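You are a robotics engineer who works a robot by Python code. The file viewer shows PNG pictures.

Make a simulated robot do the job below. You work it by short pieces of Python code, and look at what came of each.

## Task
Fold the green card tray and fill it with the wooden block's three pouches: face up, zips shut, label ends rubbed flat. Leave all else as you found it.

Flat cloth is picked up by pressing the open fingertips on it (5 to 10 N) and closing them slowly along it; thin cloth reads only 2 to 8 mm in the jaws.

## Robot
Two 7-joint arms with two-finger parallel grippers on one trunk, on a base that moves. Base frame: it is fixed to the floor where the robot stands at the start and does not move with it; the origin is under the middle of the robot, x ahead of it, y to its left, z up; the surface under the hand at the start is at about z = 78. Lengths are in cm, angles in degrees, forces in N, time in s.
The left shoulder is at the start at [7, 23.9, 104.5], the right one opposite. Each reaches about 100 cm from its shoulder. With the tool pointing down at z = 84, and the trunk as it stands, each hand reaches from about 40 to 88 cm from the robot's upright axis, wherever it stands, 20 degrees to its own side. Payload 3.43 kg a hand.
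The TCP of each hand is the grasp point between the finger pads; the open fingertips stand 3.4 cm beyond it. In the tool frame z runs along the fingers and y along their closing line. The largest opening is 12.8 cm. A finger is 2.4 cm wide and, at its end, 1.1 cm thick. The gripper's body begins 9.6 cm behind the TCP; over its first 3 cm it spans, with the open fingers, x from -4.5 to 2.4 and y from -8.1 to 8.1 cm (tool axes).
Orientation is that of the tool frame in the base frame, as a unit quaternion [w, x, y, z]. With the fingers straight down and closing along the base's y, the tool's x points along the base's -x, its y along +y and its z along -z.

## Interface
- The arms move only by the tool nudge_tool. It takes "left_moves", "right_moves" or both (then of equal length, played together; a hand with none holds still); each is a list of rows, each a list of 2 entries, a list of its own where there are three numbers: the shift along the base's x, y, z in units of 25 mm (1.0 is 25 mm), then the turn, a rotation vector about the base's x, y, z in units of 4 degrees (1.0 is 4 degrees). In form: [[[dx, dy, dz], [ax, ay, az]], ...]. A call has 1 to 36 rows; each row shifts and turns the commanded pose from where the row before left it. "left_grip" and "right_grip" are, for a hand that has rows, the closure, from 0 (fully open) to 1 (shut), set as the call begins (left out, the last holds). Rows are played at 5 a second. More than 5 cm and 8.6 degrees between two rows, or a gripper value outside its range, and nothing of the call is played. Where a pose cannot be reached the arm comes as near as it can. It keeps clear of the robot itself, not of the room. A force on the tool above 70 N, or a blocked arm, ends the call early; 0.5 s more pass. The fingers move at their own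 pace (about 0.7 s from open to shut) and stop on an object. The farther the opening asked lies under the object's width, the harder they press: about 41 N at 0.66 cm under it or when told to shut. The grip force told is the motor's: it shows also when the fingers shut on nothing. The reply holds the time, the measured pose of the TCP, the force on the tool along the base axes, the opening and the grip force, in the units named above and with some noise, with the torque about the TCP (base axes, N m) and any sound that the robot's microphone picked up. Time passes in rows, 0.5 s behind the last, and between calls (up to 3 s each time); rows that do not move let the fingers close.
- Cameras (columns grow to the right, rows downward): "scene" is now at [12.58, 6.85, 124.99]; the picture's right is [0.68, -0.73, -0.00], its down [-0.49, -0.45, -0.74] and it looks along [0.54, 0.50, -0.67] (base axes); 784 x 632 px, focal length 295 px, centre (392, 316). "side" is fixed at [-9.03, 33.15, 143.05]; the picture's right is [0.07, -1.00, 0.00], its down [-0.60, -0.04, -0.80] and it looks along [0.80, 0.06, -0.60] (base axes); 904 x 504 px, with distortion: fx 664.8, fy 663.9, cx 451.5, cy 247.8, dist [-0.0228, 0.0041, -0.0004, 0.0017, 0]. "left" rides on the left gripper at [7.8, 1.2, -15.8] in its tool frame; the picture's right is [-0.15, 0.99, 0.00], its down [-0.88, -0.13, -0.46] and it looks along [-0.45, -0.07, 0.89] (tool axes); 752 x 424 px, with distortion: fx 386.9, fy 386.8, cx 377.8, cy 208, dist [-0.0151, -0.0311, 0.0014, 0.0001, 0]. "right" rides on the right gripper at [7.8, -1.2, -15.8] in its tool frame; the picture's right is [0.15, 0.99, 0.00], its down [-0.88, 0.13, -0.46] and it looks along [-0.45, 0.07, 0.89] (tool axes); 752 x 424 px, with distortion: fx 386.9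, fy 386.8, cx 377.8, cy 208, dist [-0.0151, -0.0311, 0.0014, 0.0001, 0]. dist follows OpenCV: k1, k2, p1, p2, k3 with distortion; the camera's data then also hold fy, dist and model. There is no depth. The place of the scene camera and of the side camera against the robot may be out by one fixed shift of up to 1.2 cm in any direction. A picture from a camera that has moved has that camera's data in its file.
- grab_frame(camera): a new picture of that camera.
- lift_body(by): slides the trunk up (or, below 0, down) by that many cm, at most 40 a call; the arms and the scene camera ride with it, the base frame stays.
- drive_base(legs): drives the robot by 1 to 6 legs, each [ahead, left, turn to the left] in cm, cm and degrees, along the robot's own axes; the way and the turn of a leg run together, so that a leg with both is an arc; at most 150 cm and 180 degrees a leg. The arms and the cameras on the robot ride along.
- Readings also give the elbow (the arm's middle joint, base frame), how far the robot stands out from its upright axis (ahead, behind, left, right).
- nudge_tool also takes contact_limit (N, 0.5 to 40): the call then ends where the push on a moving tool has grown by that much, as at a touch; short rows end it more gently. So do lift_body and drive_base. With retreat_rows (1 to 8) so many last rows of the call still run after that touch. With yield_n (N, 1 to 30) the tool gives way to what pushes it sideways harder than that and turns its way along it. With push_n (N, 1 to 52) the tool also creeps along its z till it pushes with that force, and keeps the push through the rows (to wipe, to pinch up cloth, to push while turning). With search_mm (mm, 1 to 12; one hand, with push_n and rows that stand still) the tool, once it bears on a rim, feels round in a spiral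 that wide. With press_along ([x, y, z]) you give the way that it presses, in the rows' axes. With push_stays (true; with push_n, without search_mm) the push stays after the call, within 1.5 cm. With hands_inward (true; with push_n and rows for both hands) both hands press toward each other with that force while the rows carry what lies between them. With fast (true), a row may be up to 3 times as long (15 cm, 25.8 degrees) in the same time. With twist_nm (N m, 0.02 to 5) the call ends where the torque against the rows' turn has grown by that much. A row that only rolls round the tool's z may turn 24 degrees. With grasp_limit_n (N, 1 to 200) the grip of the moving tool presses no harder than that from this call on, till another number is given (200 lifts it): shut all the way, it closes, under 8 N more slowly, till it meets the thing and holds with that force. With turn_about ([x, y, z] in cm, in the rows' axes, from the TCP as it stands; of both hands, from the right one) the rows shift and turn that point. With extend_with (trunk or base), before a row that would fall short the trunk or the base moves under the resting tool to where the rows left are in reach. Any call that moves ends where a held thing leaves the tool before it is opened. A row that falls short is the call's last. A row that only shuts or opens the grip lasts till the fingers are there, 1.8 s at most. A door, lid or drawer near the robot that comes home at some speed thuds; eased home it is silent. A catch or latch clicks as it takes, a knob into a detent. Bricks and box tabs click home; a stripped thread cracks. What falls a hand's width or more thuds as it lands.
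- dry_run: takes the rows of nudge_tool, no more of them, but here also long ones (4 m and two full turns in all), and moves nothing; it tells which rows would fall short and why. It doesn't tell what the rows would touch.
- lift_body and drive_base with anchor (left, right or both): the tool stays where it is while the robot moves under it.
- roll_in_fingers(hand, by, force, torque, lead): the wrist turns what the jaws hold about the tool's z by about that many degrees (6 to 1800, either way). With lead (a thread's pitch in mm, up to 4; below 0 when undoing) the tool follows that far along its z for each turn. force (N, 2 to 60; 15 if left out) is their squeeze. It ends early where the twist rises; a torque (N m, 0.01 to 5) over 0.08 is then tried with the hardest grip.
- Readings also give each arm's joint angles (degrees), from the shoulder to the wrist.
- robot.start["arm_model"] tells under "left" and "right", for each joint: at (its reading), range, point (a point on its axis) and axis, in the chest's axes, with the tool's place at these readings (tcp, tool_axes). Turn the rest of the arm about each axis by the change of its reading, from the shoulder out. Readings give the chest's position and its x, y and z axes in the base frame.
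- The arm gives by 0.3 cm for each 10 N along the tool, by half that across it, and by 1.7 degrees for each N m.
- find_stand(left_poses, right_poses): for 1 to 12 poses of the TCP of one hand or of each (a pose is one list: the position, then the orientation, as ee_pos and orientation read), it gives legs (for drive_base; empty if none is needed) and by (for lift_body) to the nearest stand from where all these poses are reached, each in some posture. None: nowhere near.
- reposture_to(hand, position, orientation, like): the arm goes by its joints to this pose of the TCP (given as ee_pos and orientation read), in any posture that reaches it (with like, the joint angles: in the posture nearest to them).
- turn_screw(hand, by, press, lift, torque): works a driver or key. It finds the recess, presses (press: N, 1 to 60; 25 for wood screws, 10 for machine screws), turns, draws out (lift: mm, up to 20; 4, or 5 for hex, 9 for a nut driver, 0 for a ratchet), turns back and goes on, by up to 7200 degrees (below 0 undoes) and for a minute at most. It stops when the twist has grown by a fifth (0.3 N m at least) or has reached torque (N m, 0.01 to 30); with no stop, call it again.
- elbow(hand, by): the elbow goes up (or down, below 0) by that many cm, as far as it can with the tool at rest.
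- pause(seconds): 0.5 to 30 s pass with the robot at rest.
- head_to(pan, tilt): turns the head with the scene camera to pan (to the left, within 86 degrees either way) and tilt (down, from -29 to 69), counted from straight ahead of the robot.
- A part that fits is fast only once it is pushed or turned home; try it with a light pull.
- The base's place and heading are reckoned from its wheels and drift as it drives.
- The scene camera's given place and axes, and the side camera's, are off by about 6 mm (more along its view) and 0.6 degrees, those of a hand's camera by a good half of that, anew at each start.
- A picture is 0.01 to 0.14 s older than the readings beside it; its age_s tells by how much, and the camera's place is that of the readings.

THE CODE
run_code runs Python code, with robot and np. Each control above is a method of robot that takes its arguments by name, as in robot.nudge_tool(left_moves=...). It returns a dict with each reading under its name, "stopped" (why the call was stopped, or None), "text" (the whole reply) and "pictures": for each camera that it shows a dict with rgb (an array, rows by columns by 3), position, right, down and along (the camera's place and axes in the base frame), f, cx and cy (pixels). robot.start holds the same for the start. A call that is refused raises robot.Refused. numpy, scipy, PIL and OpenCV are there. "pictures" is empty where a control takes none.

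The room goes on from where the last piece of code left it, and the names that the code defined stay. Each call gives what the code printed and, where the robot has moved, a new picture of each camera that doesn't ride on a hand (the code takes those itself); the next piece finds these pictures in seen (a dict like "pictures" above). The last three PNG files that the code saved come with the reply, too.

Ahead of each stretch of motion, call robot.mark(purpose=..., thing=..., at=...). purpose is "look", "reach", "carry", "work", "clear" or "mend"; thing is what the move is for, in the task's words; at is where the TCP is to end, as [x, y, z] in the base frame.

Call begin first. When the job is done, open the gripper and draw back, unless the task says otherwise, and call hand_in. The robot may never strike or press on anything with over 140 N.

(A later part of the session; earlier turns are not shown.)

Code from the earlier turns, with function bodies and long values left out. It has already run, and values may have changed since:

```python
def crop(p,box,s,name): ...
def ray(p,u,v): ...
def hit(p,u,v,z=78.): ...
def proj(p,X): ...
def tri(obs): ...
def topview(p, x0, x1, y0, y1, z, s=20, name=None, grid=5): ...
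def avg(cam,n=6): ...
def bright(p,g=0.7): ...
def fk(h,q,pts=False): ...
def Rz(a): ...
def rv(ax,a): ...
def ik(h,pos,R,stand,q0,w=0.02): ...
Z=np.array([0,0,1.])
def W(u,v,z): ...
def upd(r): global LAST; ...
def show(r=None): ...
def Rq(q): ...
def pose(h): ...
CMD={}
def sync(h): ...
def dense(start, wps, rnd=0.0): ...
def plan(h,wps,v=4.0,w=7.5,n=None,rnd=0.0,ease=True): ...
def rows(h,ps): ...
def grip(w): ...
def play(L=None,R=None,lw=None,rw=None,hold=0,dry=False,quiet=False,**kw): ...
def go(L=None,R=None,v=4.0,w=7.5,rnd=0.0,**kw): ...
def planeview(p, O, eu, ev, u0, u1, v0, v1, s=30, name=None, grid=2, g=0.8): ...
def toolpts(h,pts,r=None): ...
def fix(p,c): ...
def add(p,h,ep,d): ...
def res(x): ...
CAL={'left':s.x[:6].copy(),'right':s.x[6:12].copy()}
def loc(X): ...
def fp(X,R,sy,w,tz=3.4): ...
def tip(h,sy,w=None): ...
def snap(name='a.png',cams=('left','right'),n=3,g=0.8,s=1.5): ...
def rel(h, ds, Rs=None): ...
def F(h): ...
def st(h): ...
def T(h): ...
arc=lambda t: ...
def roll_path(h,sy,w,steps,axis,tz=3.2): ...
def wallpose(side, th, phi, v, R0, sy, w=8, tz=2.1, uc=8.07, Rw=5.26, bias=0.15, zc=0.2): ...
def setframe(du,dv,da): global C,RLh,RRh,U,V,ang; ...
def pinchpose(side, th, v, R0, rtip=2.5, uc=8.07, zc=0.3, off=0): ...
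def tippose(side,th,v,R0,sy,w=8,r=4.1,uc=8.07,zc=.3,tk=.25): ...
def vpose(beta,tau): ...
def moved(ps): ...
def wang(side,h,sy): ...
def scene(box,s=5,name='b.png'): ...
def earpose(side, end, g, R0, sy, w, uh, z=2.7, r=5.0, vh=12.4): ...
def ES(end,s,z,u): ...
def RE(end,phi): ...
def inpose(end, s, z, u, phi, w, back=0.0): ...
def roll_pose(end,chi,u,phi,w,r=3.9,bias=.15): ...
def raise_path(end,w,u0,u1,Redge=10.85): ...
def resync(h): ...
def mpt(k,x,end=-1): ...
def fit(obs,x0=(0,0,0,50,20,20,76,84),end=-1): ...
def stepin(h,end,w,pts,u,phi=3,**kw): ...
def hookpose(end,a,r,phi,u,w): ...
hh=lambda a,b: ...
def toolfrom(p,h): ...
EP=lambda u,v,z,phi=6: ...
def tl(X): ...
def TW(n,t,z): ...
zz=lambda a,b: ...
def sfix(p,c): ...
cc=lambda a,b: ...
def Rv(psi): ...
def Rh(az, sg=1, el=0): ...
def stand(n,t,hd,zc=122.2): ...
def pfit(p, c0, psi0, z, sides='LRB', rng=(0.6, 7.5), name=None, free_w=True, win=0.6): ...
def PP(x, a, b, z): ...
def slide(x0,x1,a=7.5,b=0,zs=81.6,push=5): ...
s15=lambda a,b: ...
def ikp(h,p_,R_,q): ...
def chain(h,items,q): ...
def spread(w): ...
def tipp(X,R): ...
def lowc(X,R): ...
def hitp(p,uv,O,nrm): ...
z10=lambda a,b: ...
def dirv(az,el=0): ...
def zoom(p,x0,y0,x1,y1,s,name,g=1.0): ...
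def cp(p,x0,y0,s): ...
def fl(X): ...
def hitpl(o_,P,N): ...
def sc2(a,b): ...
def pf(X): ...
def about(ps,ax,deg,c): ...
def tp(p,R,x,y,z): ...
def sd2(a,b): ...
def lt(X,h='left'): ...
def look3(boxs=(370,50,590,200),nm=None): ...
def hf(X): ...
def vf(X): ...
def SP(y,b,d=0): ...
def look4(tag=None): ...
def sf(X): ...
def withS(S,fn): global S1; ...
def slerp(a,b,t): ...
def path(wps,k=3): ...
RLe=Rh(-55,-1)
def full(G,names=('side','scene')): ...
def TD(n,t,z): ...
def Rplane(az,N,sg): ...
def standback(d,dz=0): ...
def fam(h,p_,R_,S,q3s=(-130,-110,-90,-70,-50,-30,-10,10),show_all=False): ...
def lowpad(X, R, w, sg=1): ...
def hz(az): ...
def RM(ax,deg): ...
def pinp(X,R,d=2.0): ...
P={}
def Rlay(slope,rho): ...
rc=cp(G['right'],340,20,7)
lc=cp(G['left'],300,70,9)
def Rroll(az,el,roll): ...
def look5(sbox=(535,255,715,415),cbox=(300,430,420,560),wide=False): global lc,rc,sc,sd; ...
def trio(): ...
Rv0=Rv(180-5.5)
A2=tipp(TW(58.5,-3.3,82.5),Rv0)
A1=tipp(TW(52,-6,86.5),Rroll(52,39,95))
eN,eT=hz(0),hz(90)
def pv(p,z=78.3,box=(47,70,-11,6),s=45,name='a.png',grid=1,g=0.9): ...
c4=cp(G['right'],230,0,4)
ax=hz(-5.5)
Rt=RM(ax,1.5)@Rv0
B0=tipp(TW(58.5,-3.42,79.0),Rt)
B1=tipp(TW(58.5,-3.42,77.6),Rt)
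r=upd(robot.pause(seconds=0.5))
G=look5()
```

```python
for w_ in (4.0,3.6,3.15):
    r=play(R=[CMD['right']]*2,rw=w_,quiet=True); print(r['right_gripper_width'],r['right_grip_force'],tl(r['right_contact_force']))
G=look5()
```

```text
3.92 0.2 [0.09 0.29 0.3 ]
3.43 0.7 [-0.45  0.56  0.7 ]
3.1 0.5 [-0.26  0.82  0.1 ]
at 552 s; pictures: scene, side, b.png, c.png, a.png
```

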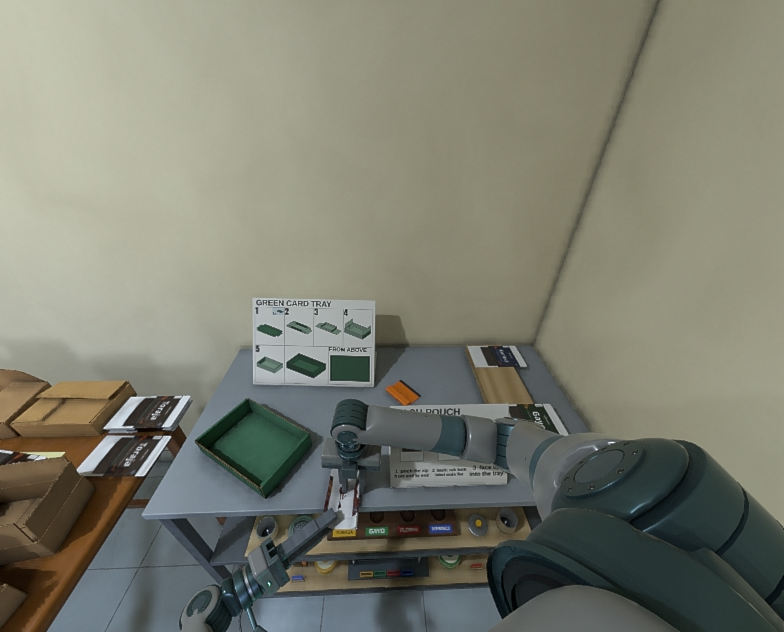

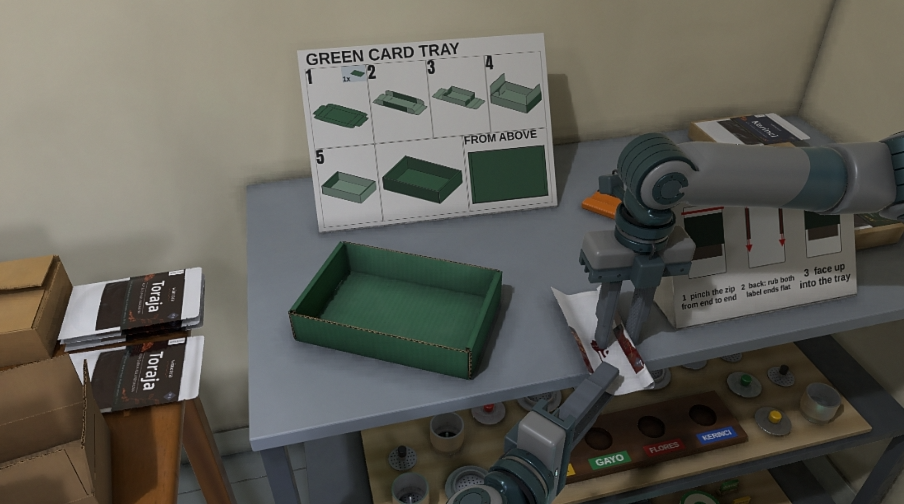

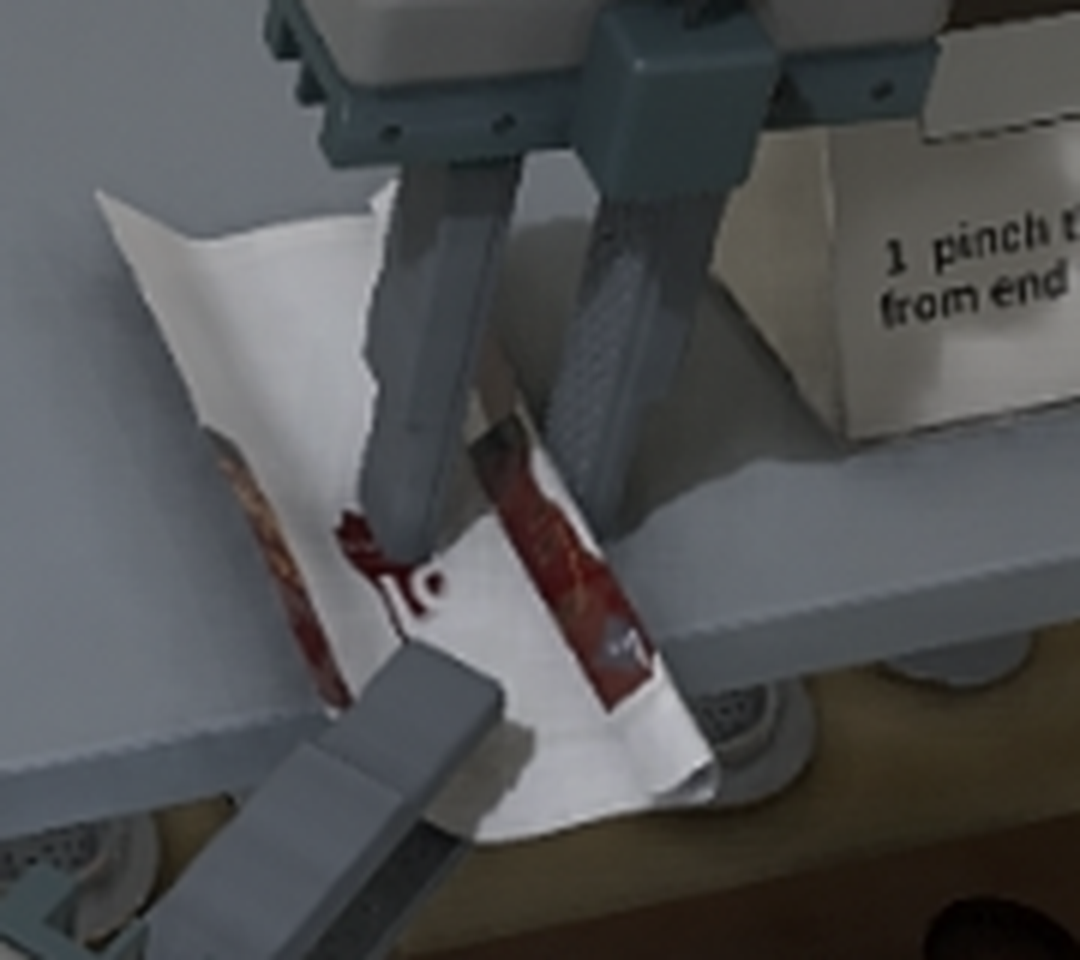

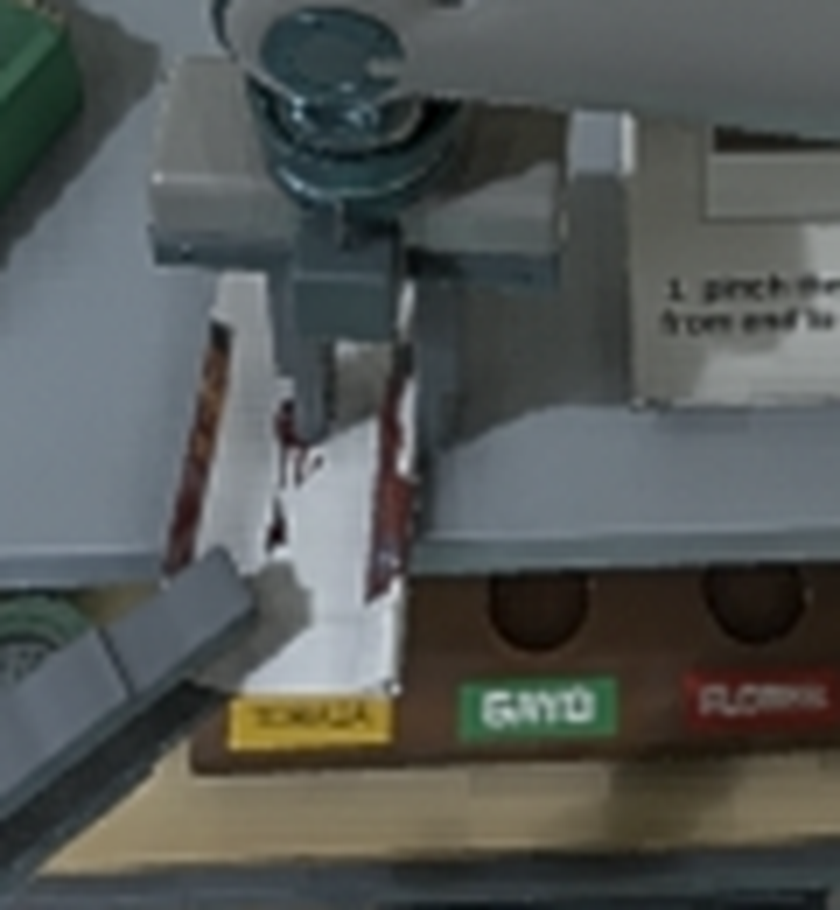

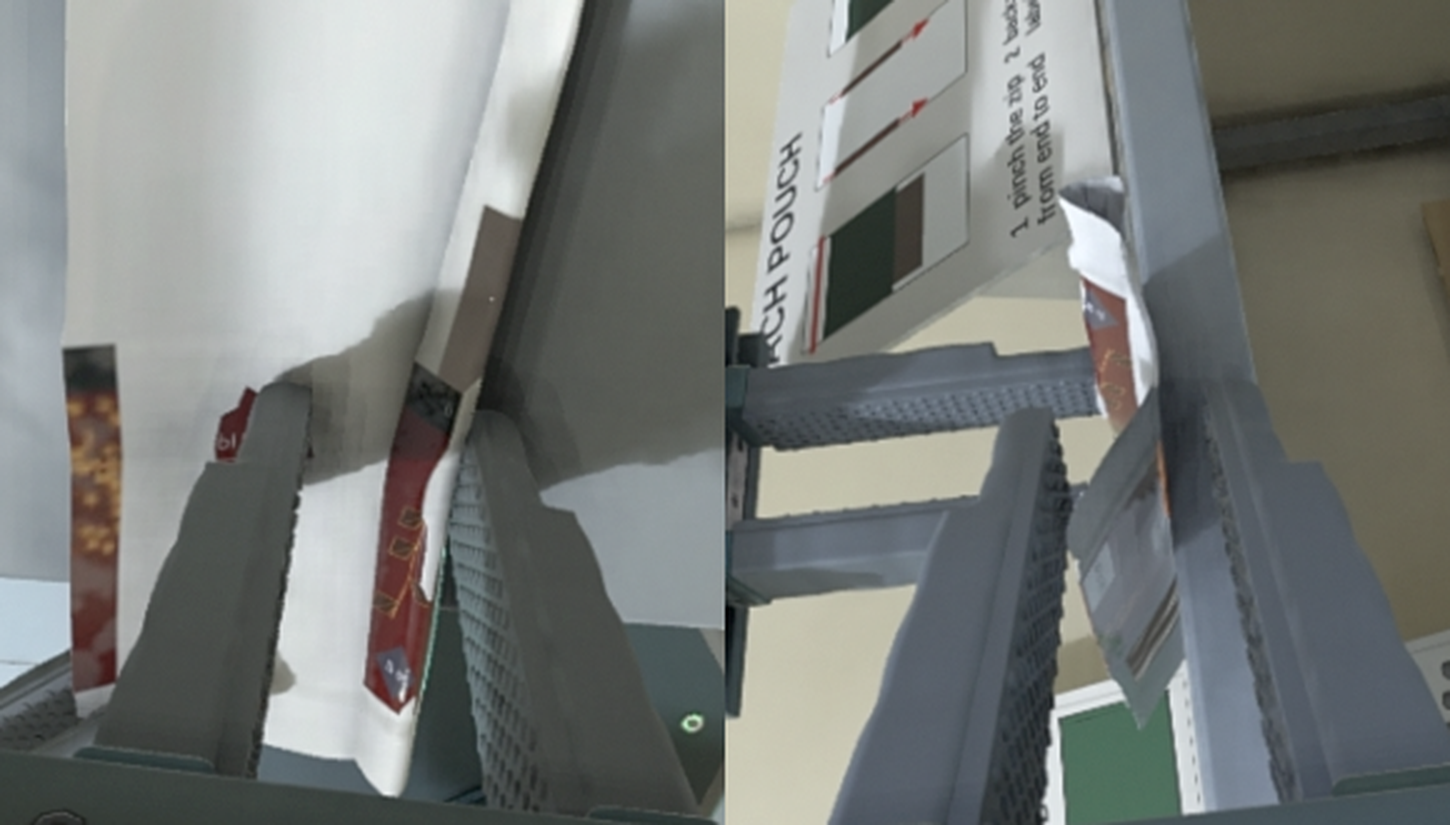

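```python
G['side']=avg('side',6); G['right']=fix(avg('right',3),CAL['right']); G['left']=fix(avg('left',4),CAL['left'])
zoom(G['side'],590,330,670,405,14,'b.png',0.8); zoom(G['left'],335,55,415,195,9,'c.png',0.8); zoom(G['right'],320,130,440,330,6,'a.png',1.0)
```

```text
at 552 s; pictures: b.png, c.png, a.png
```

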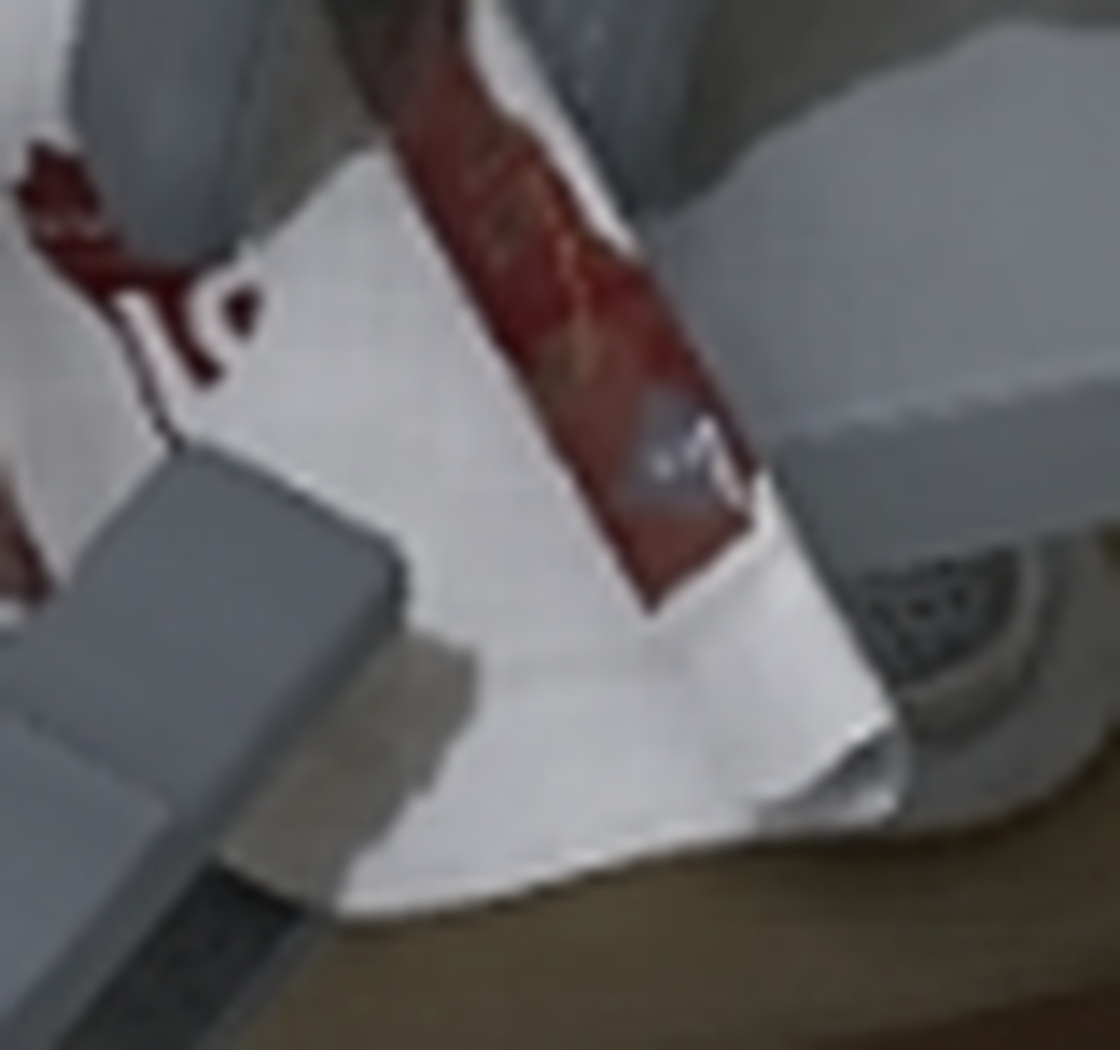

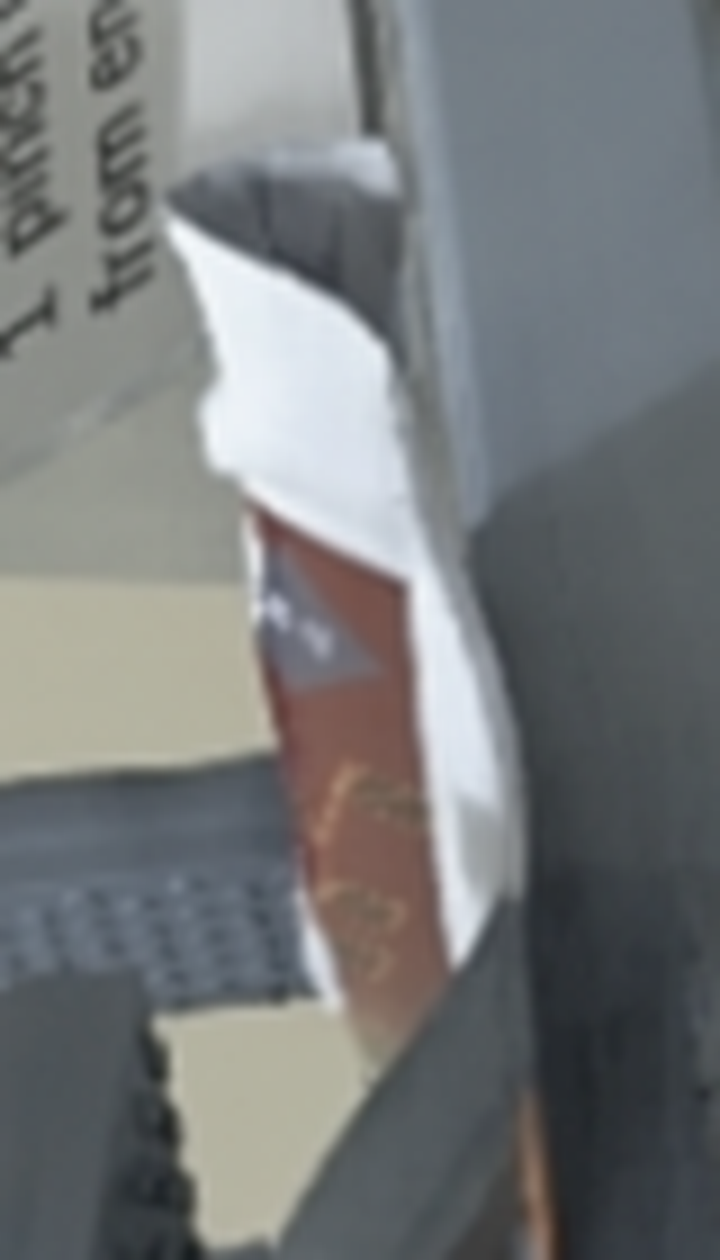

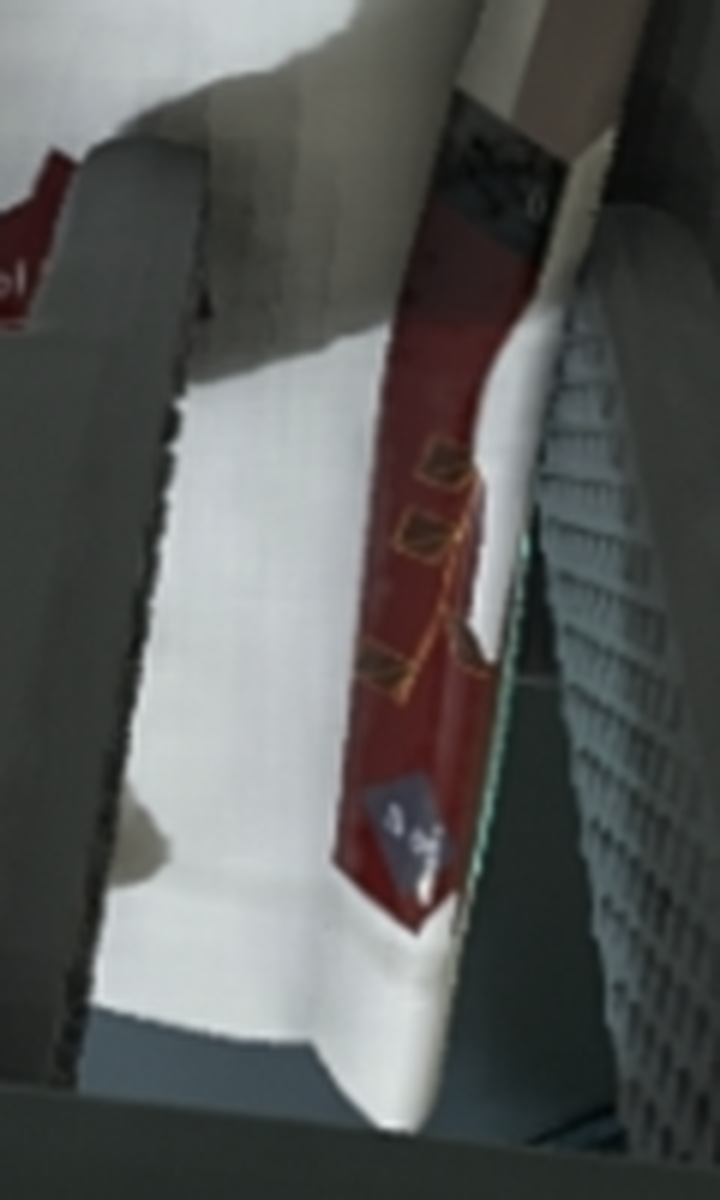

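```python
p_,R_=CMD['right']
r=play(R=[(p_+Z*0.15,R_),(p_+Z*0.5,R_)],quiet=True)
r=go(R=[(p_+Z*3.5,Rv0)],v=1.2,rw=4.4,hold=3)
G=look5()
```

```text
t 554.3 stopped None
  left [47.08, 18.37, 78.5] [-0.317, 0.316, -0.632, 0.633] F [-0.3, -0.2, -0.4] T [-0.02, -0.03, 0.0] w 2.96 g 0.1 q [  9.   4. -30.  65. 108. -64. -21.] el [ 0. 19. 92.]
  right [56.85, 14.52, 84.85] [0.001, 0.994, 0.11, 0.0] F [0.2, 0.1, -0.1] T [0.0, -0.04, 0.0] w 4.41 g 0.1 q [  27.   37.  -47.  114.   45. -103.  -87.] el [ 63. -18. 103.]
  > right joints allow a turn about the tool's z of: [270.0, -100.0]
  > stops so far: 1, the hardest at 103 N
at 554 s; pictures: scene, side, b.png, c.png, a.png
```

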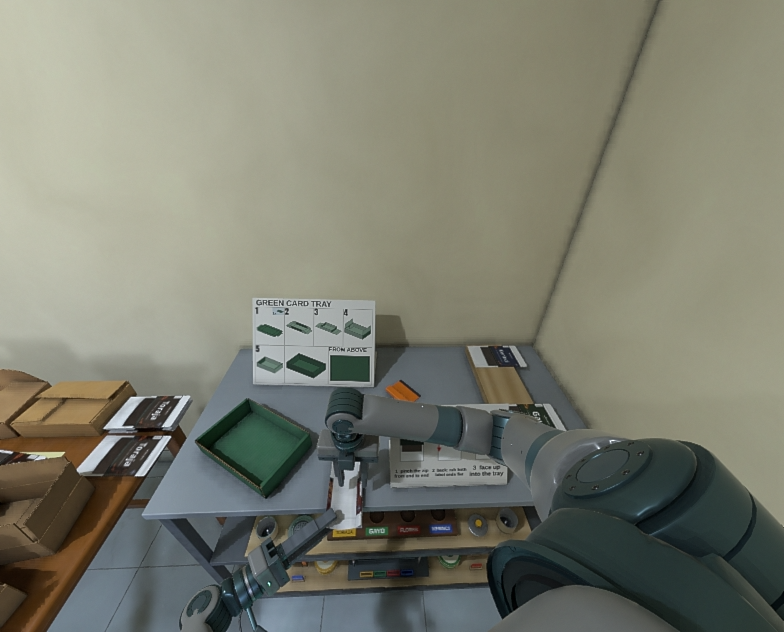

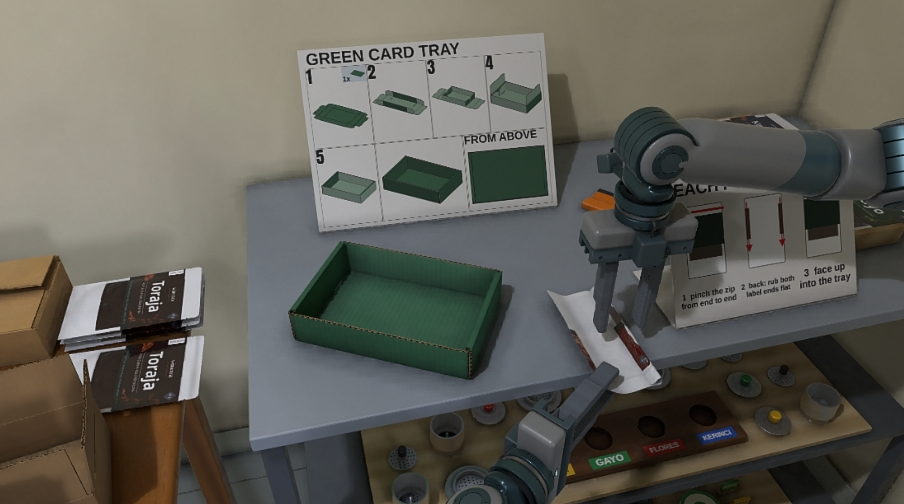

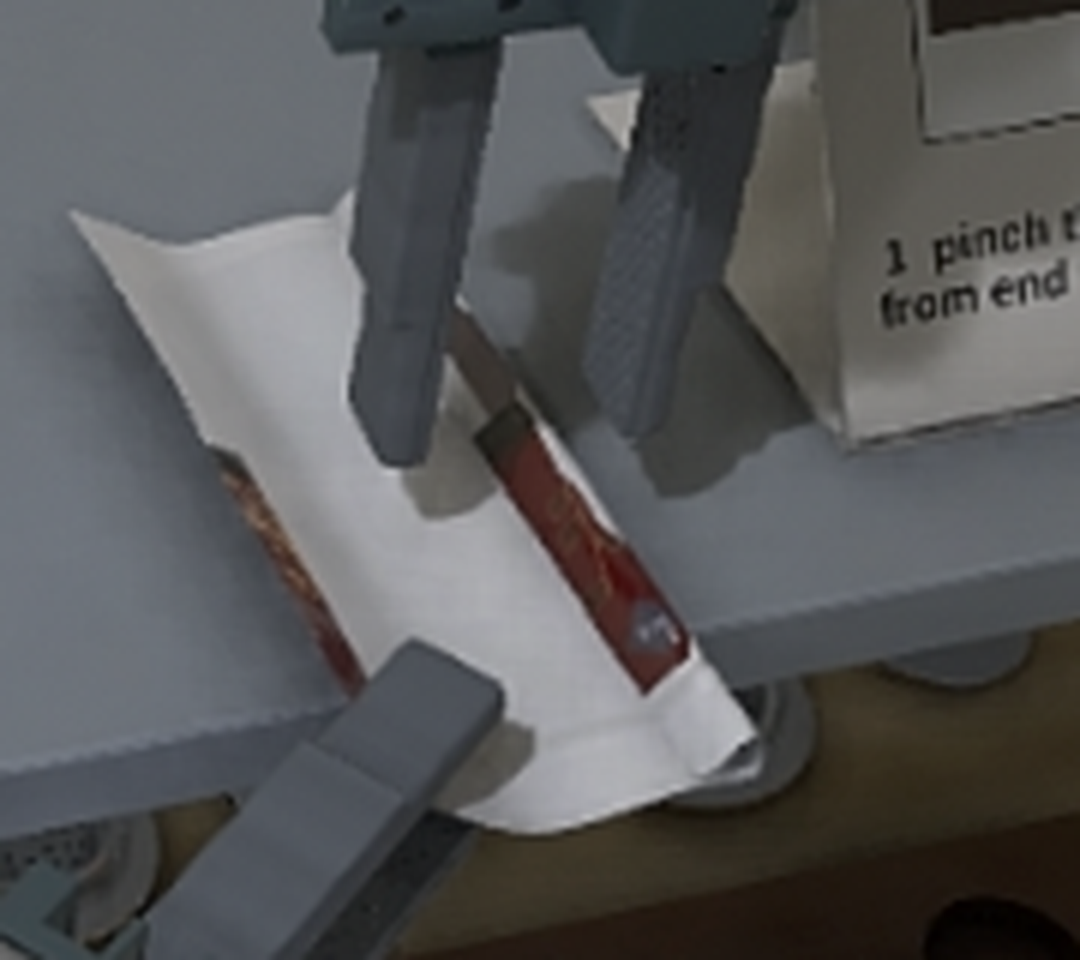

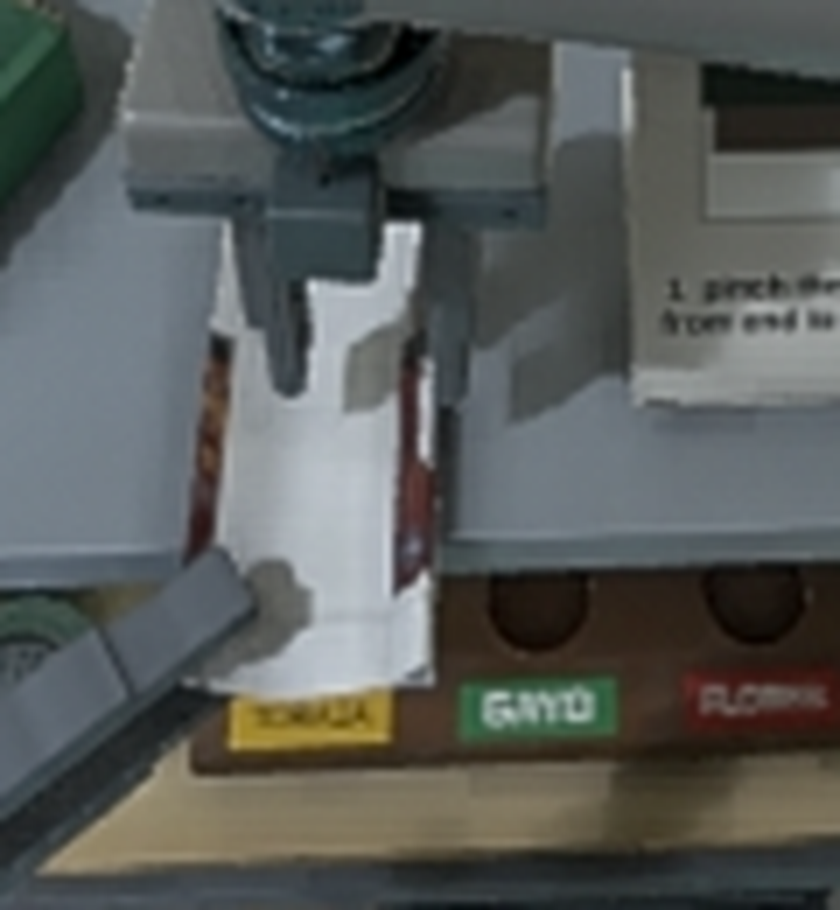

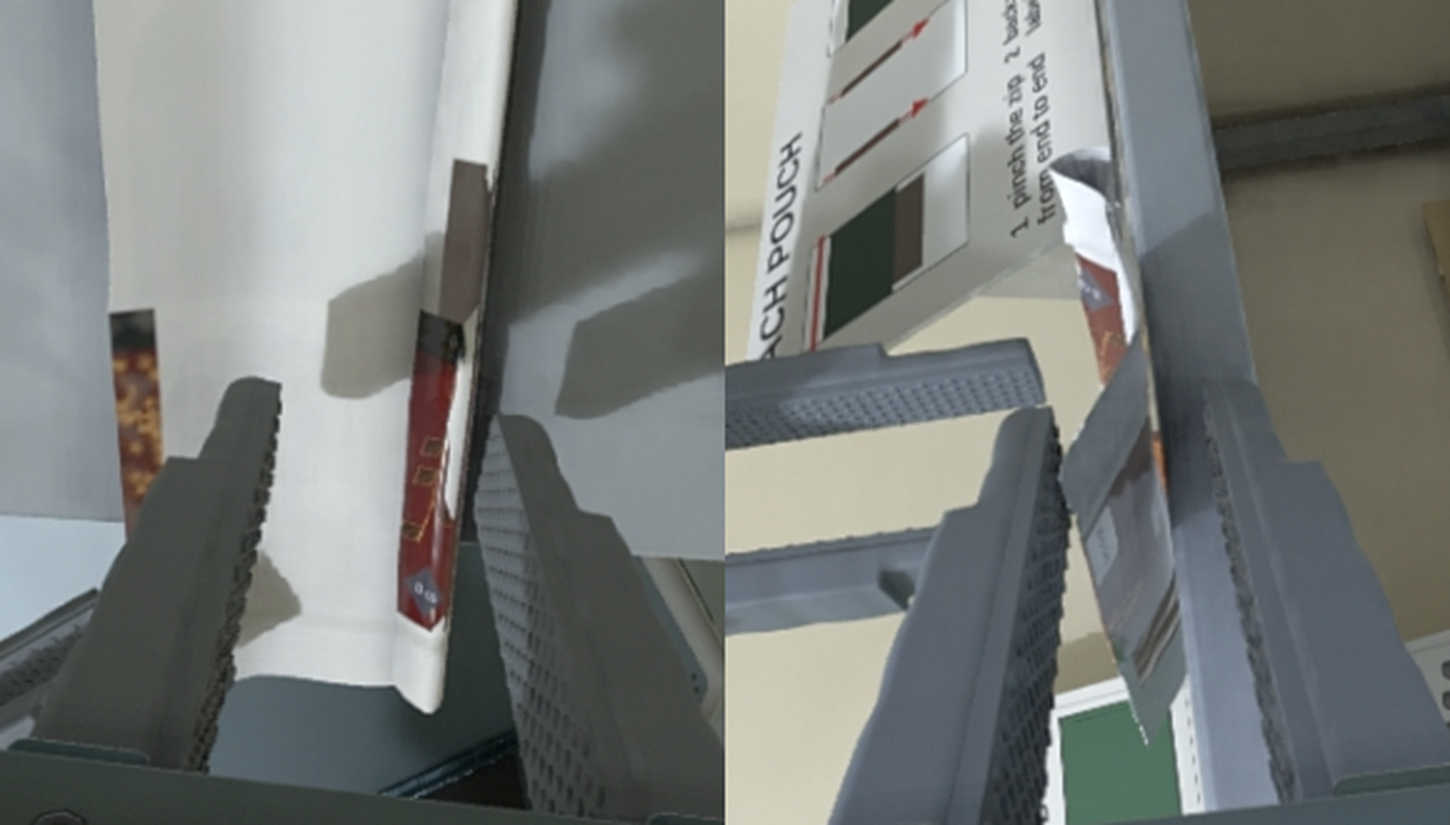

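```python
G['side']=avg('side',6); G['right']=fix(avg('right',3),CAL['right']); G['left']=fix(avg('left',3),CAL['left'])
pts={'E2.5':[rc(398,610),lc(1116,272),sd2(645,693)],'M0':[rc(428,714),lc(1051,168),sd2(755,735)],'E10.8':[rc(420,311),sd2(473,438)],'B10.8':[rc(110,313),sd2(207,447)],'M2.5':[rc(429,631),lc(1073,256),sd2(693,640)]}
for k,o in pts.items():
    X,e=tri(o); P[k]=X; print(k,tl(X),e)
    if len(o)==3: X,e=tri(o[:2]); print('   hands',tl(X),e)
pv(G['right'],z=78.5)
print(tl(tip('left',0)))
```

```text
E2.5 [52.76 -4.51 78.9 ] [0.09, 0.11, 0.11]
   hands [52.64 -4.49 78.81] [0.04, 0.04]
M0 [50.24 -5.49 79.99] [0.12, 0.15, 0.12]
   hands [50.1  -5.44 79.87] [0.09, 0.09]
E10.8 [60.9  -4.35 79.1 ] [0.12, 0.12]
B10.8 [60.83  2.39 80.38] [0.13, 0.13]
M2.5 [52.93 -5.39 80.01] [0.17, 0.21, 0.2]
   hands [52.7  -5.27 79.81] [0.06, 0.06]
[52.41  0.33 78.51]
at 554 s; pictures: a.png
```

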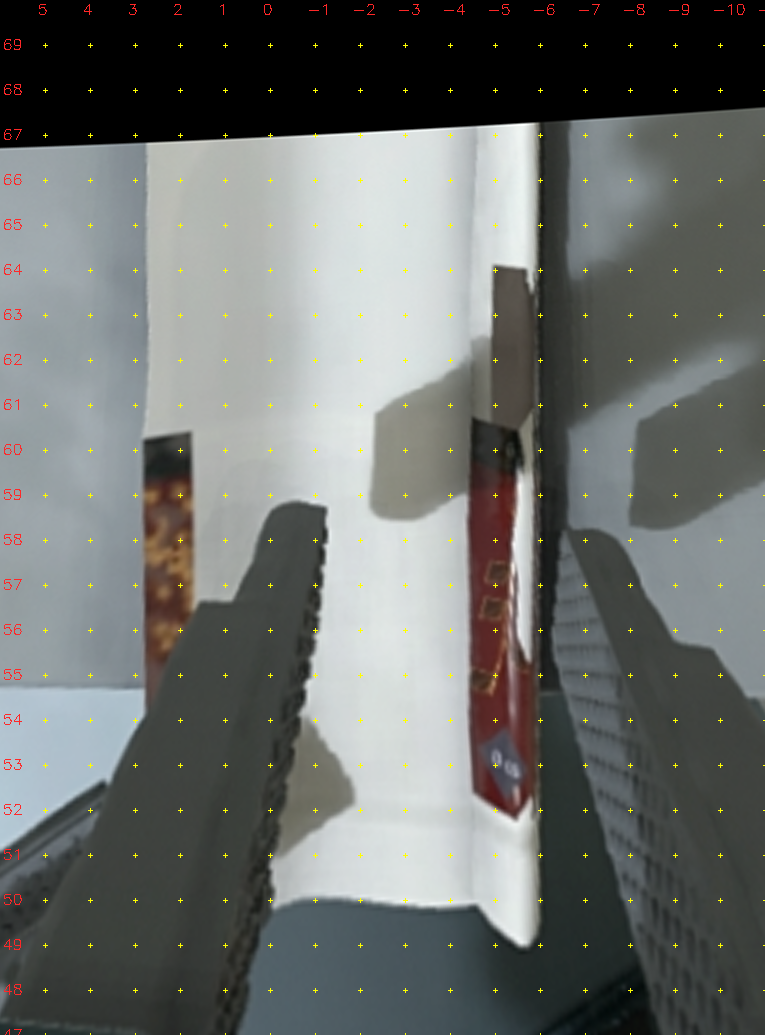

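```python
Rv0=Rv(180)
Lc=tipp(TW(52.6,-0.25,78.3),RLe)
C0=tipp(TW(57.5,-2.9,81.2),Rv0)
robot.mark(purpose='mend',thing='Flores pouch, hold its zip corner',at=list(map(float,Lc[0])))
r=play(L=plan('left',[Lc],n=3),R=plan('right',[C0],n=3),rw=0.35,quiet=True)
r=play(L=[Lc]*2,lw=1.8,quiet=True)
r=play(L=[Lc]*2,lw=0.9,quiet=True)
r=play(L=[Lc]*3,lw=0)
G=look5()
```

```text
t 559.2 stopped None
  left [47.71, 17.91, 78.36] [-0.316, 0.316, -0.632, 0.634] F [0.5, 1.2, 0.0] T [0.02, 0.02, -0.01] w 0.19 g 10.7 q [ 10.   3. -31.  64. 108. -64. -21.] el [ 1. 18. 92.]
  right [55.76, 14.6, 84.48] [0.001, 0.988, 0.155, 0.001] F [-0.4, -0.3, -1.0] T [0.02, -0.02, -0.02] w 0.42 g 0.0 q [  28.   36.  -49.  114.   45. -102.  -90.] el [ 63. -18. 103.]
  > left joints allow a turn about the tool's z of: [150.0, -220.0]
  > stops so far: 1, the hardest at 103 N
at 559 s; pictures: scene, side, b.png, c.png, a.png
```

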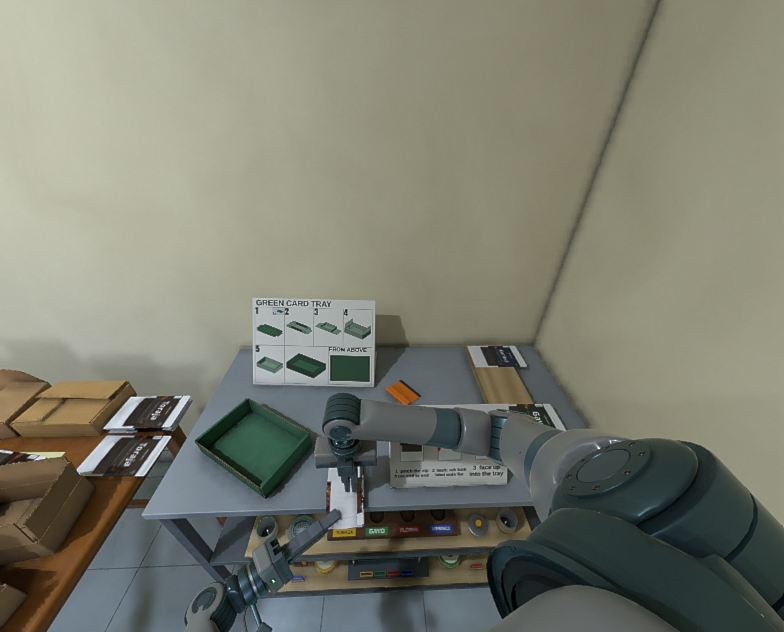

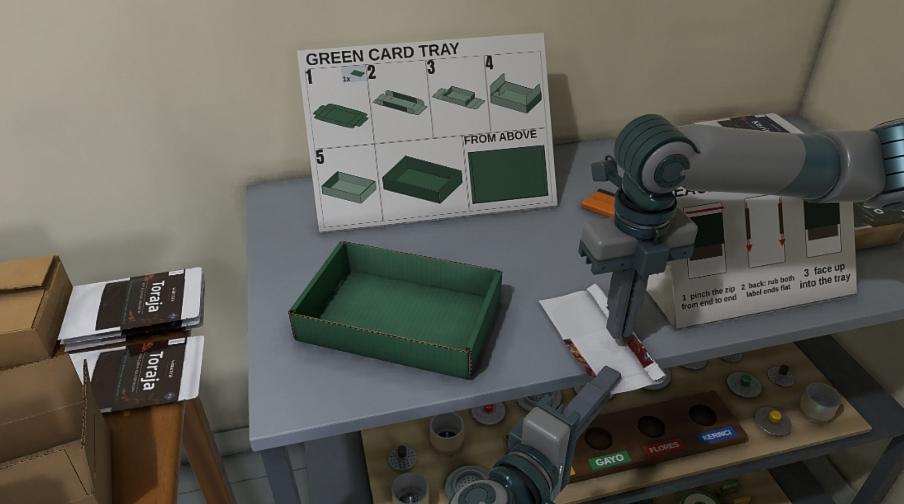

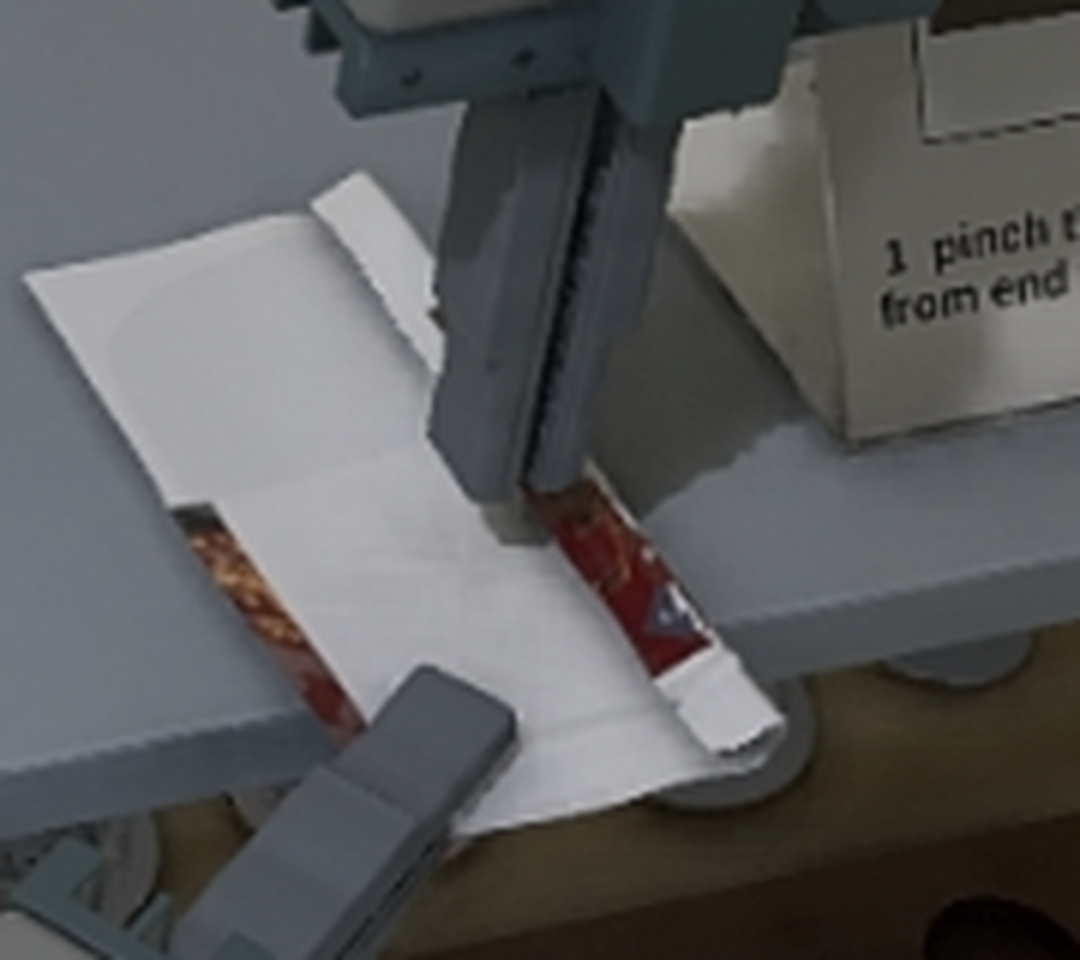

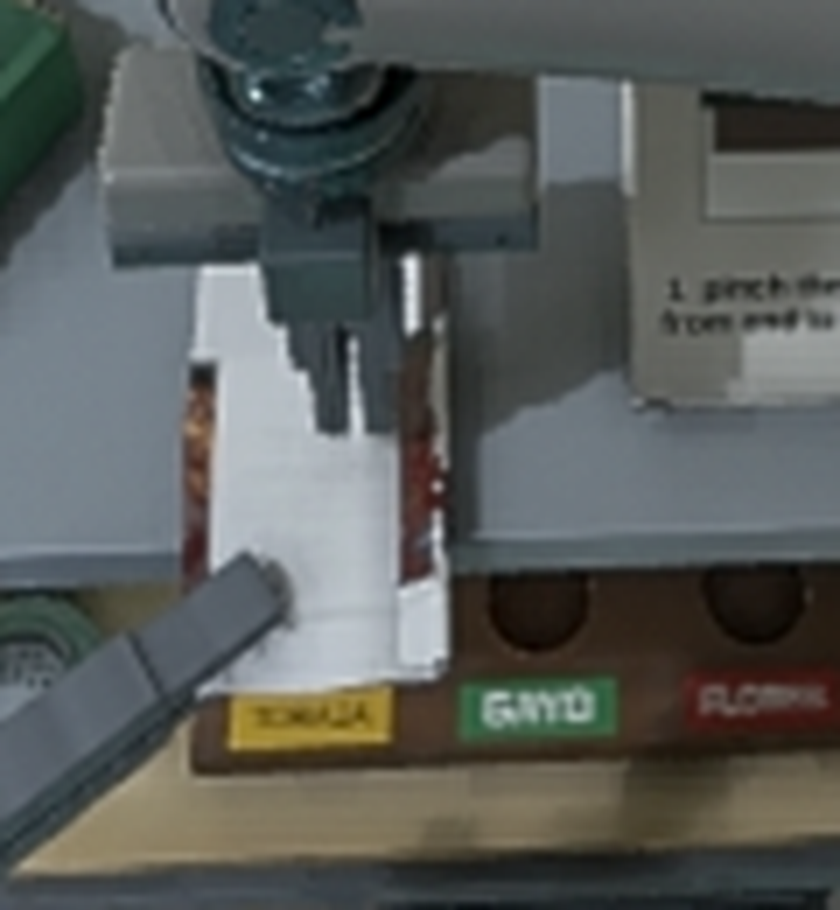

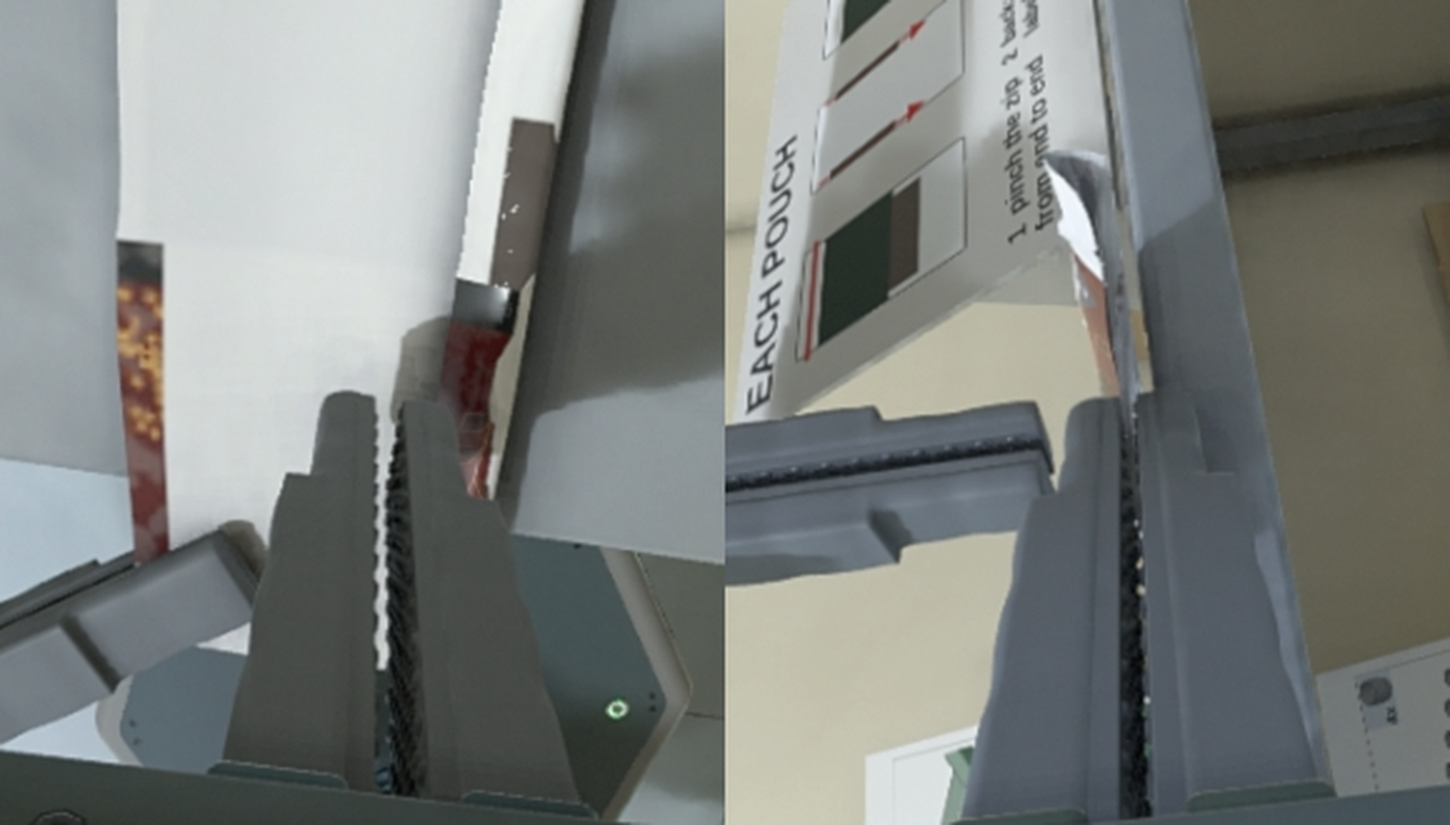

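```python
pts={'E2.5':[lc(1100,280),sd2(655,680)],'M0':[lc(1043,155),sd2(782,720)],'E10.8':[rc(457,279)],'M2.5':[lc(1073,252),sd2(712,645)],'E0':[lc(1090,225),sd2(718,752)]}
for k,o in pts.items():
    if len(o)>1: X,e=tri(o); P[k]=X; print(k,tl(X),e)
for z in (79,79.5): print(z,tl(hit(*rc(457,279),z)),tl(hit(*rc(500,5),z)),tl(hit(*sd2(310,203),z)),'|',tl(hit(*rc(535,275),z+.5)),tl(hit(*sd2(362,170),z+.5)))
print(tl(tip('right',1)))
G['left']=fix(avg('left',4),CAL['left']); zoom(G['left'],335,45,415,185,9,'c.png',0.8)
```

```text
E2.5 [52.85 -4.73 79.27] [0.07, 0.07]
M0 [50.48 -6.32 80.07] [0.11, 0.11]
M2.5 [53.05 -5.99 79.86] [0.01, 0.01]
E0 [50.91 -4.92 79.21] [0.2, 0.2]
79 [60.91 -4.36 79.  ] [66.39 -4.21 79.  ] [69.73 -4.01 79.  ] | [61.35 -5.96 79.5 ] [70.07 -5.47 79.5 ]
79.5 [61.02 -4.3  79.5 ] [66.37 -4.16 79.5 ] [69.2  -3.71 79.5 ] | [61.45 -5.86 80.  ] [69.53 -5.16 80.  ]
[57.56 -3.36 81.08]
at 559 s; pictures: c.png
```

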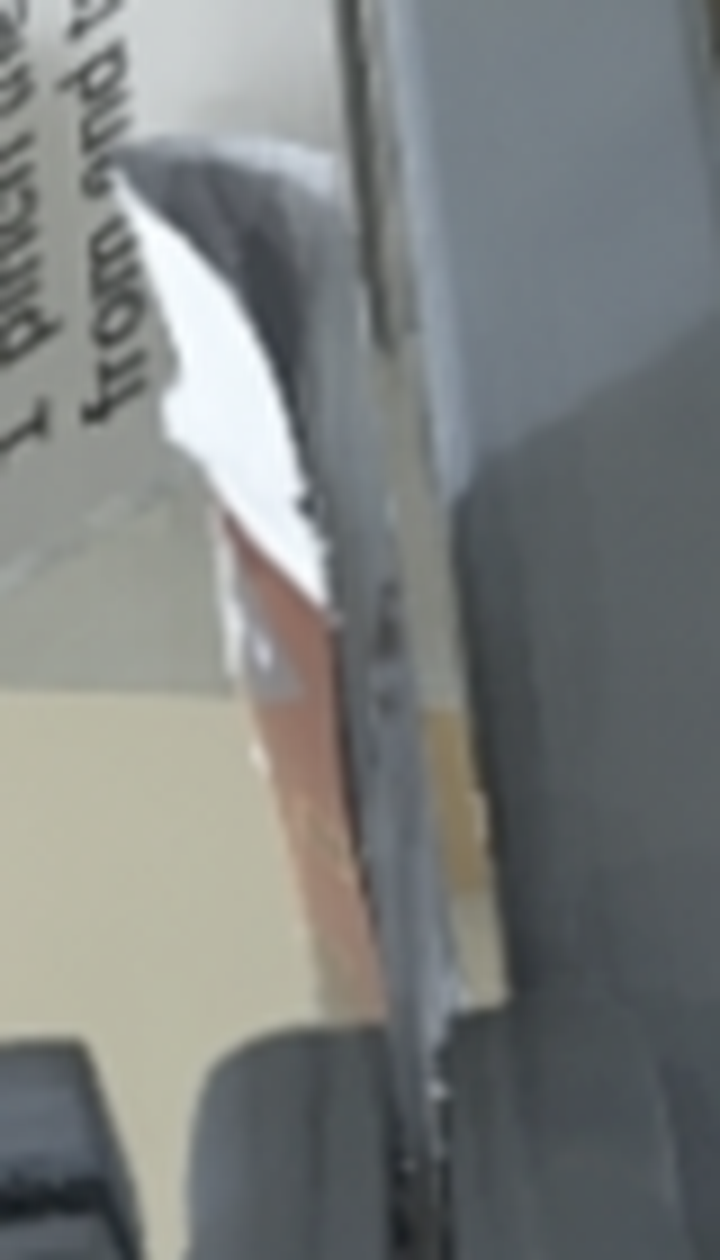

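```python
def VP(n,t,z,R=None): return tipp(TW(n,t,z),Rv0 if R is None else R)
wp=[VP(57.5,-2.7,79.2),VP(57.5,-2.8,78.8),VP(57.5,-3.3,78.85),VP(57.5,-4.3,79.2),VP(57.5,-5.0,79.15),VP(57.5,-6.1,79.25)]
robot.mark(purpose='mend',thing='Flores pouch, push its curled flap open',at=list(map(float,wp[-1][0])))
r=go(R=wp,v=0.45,hold=1)
G=look5()
```

```text
t 563.0 stopped None
  left [47.71, 17.91, 78.36] [-0.316, 0.316, -0.632, 0.634] F [0.7, 0.6, 0.5] T [-0.01, -0.01, 0.02] w 0.19 g 10.6 q [ 10.   3. -31.  64. 108. -64. -21.] el [ 1. 18. 92.]
  right [56.49, 11.67, 82.62] [0.001, 0.988, 0.155, 0.001] F [0.1, 0.3, -0.3] T [0.03, -0.03, -0.01] w 0.42 g 0.1 q [ 24.  40. -49. 115.  44. -98. -92.] el [ 64. -21. 104.]
  > right joints allow a turn about the tool's z of: [290.0, -90.0]
  > stops so far: 1, the hardest at 103 N
at 566 s; pictures: scene, side, b.png, c.png, a.png
```

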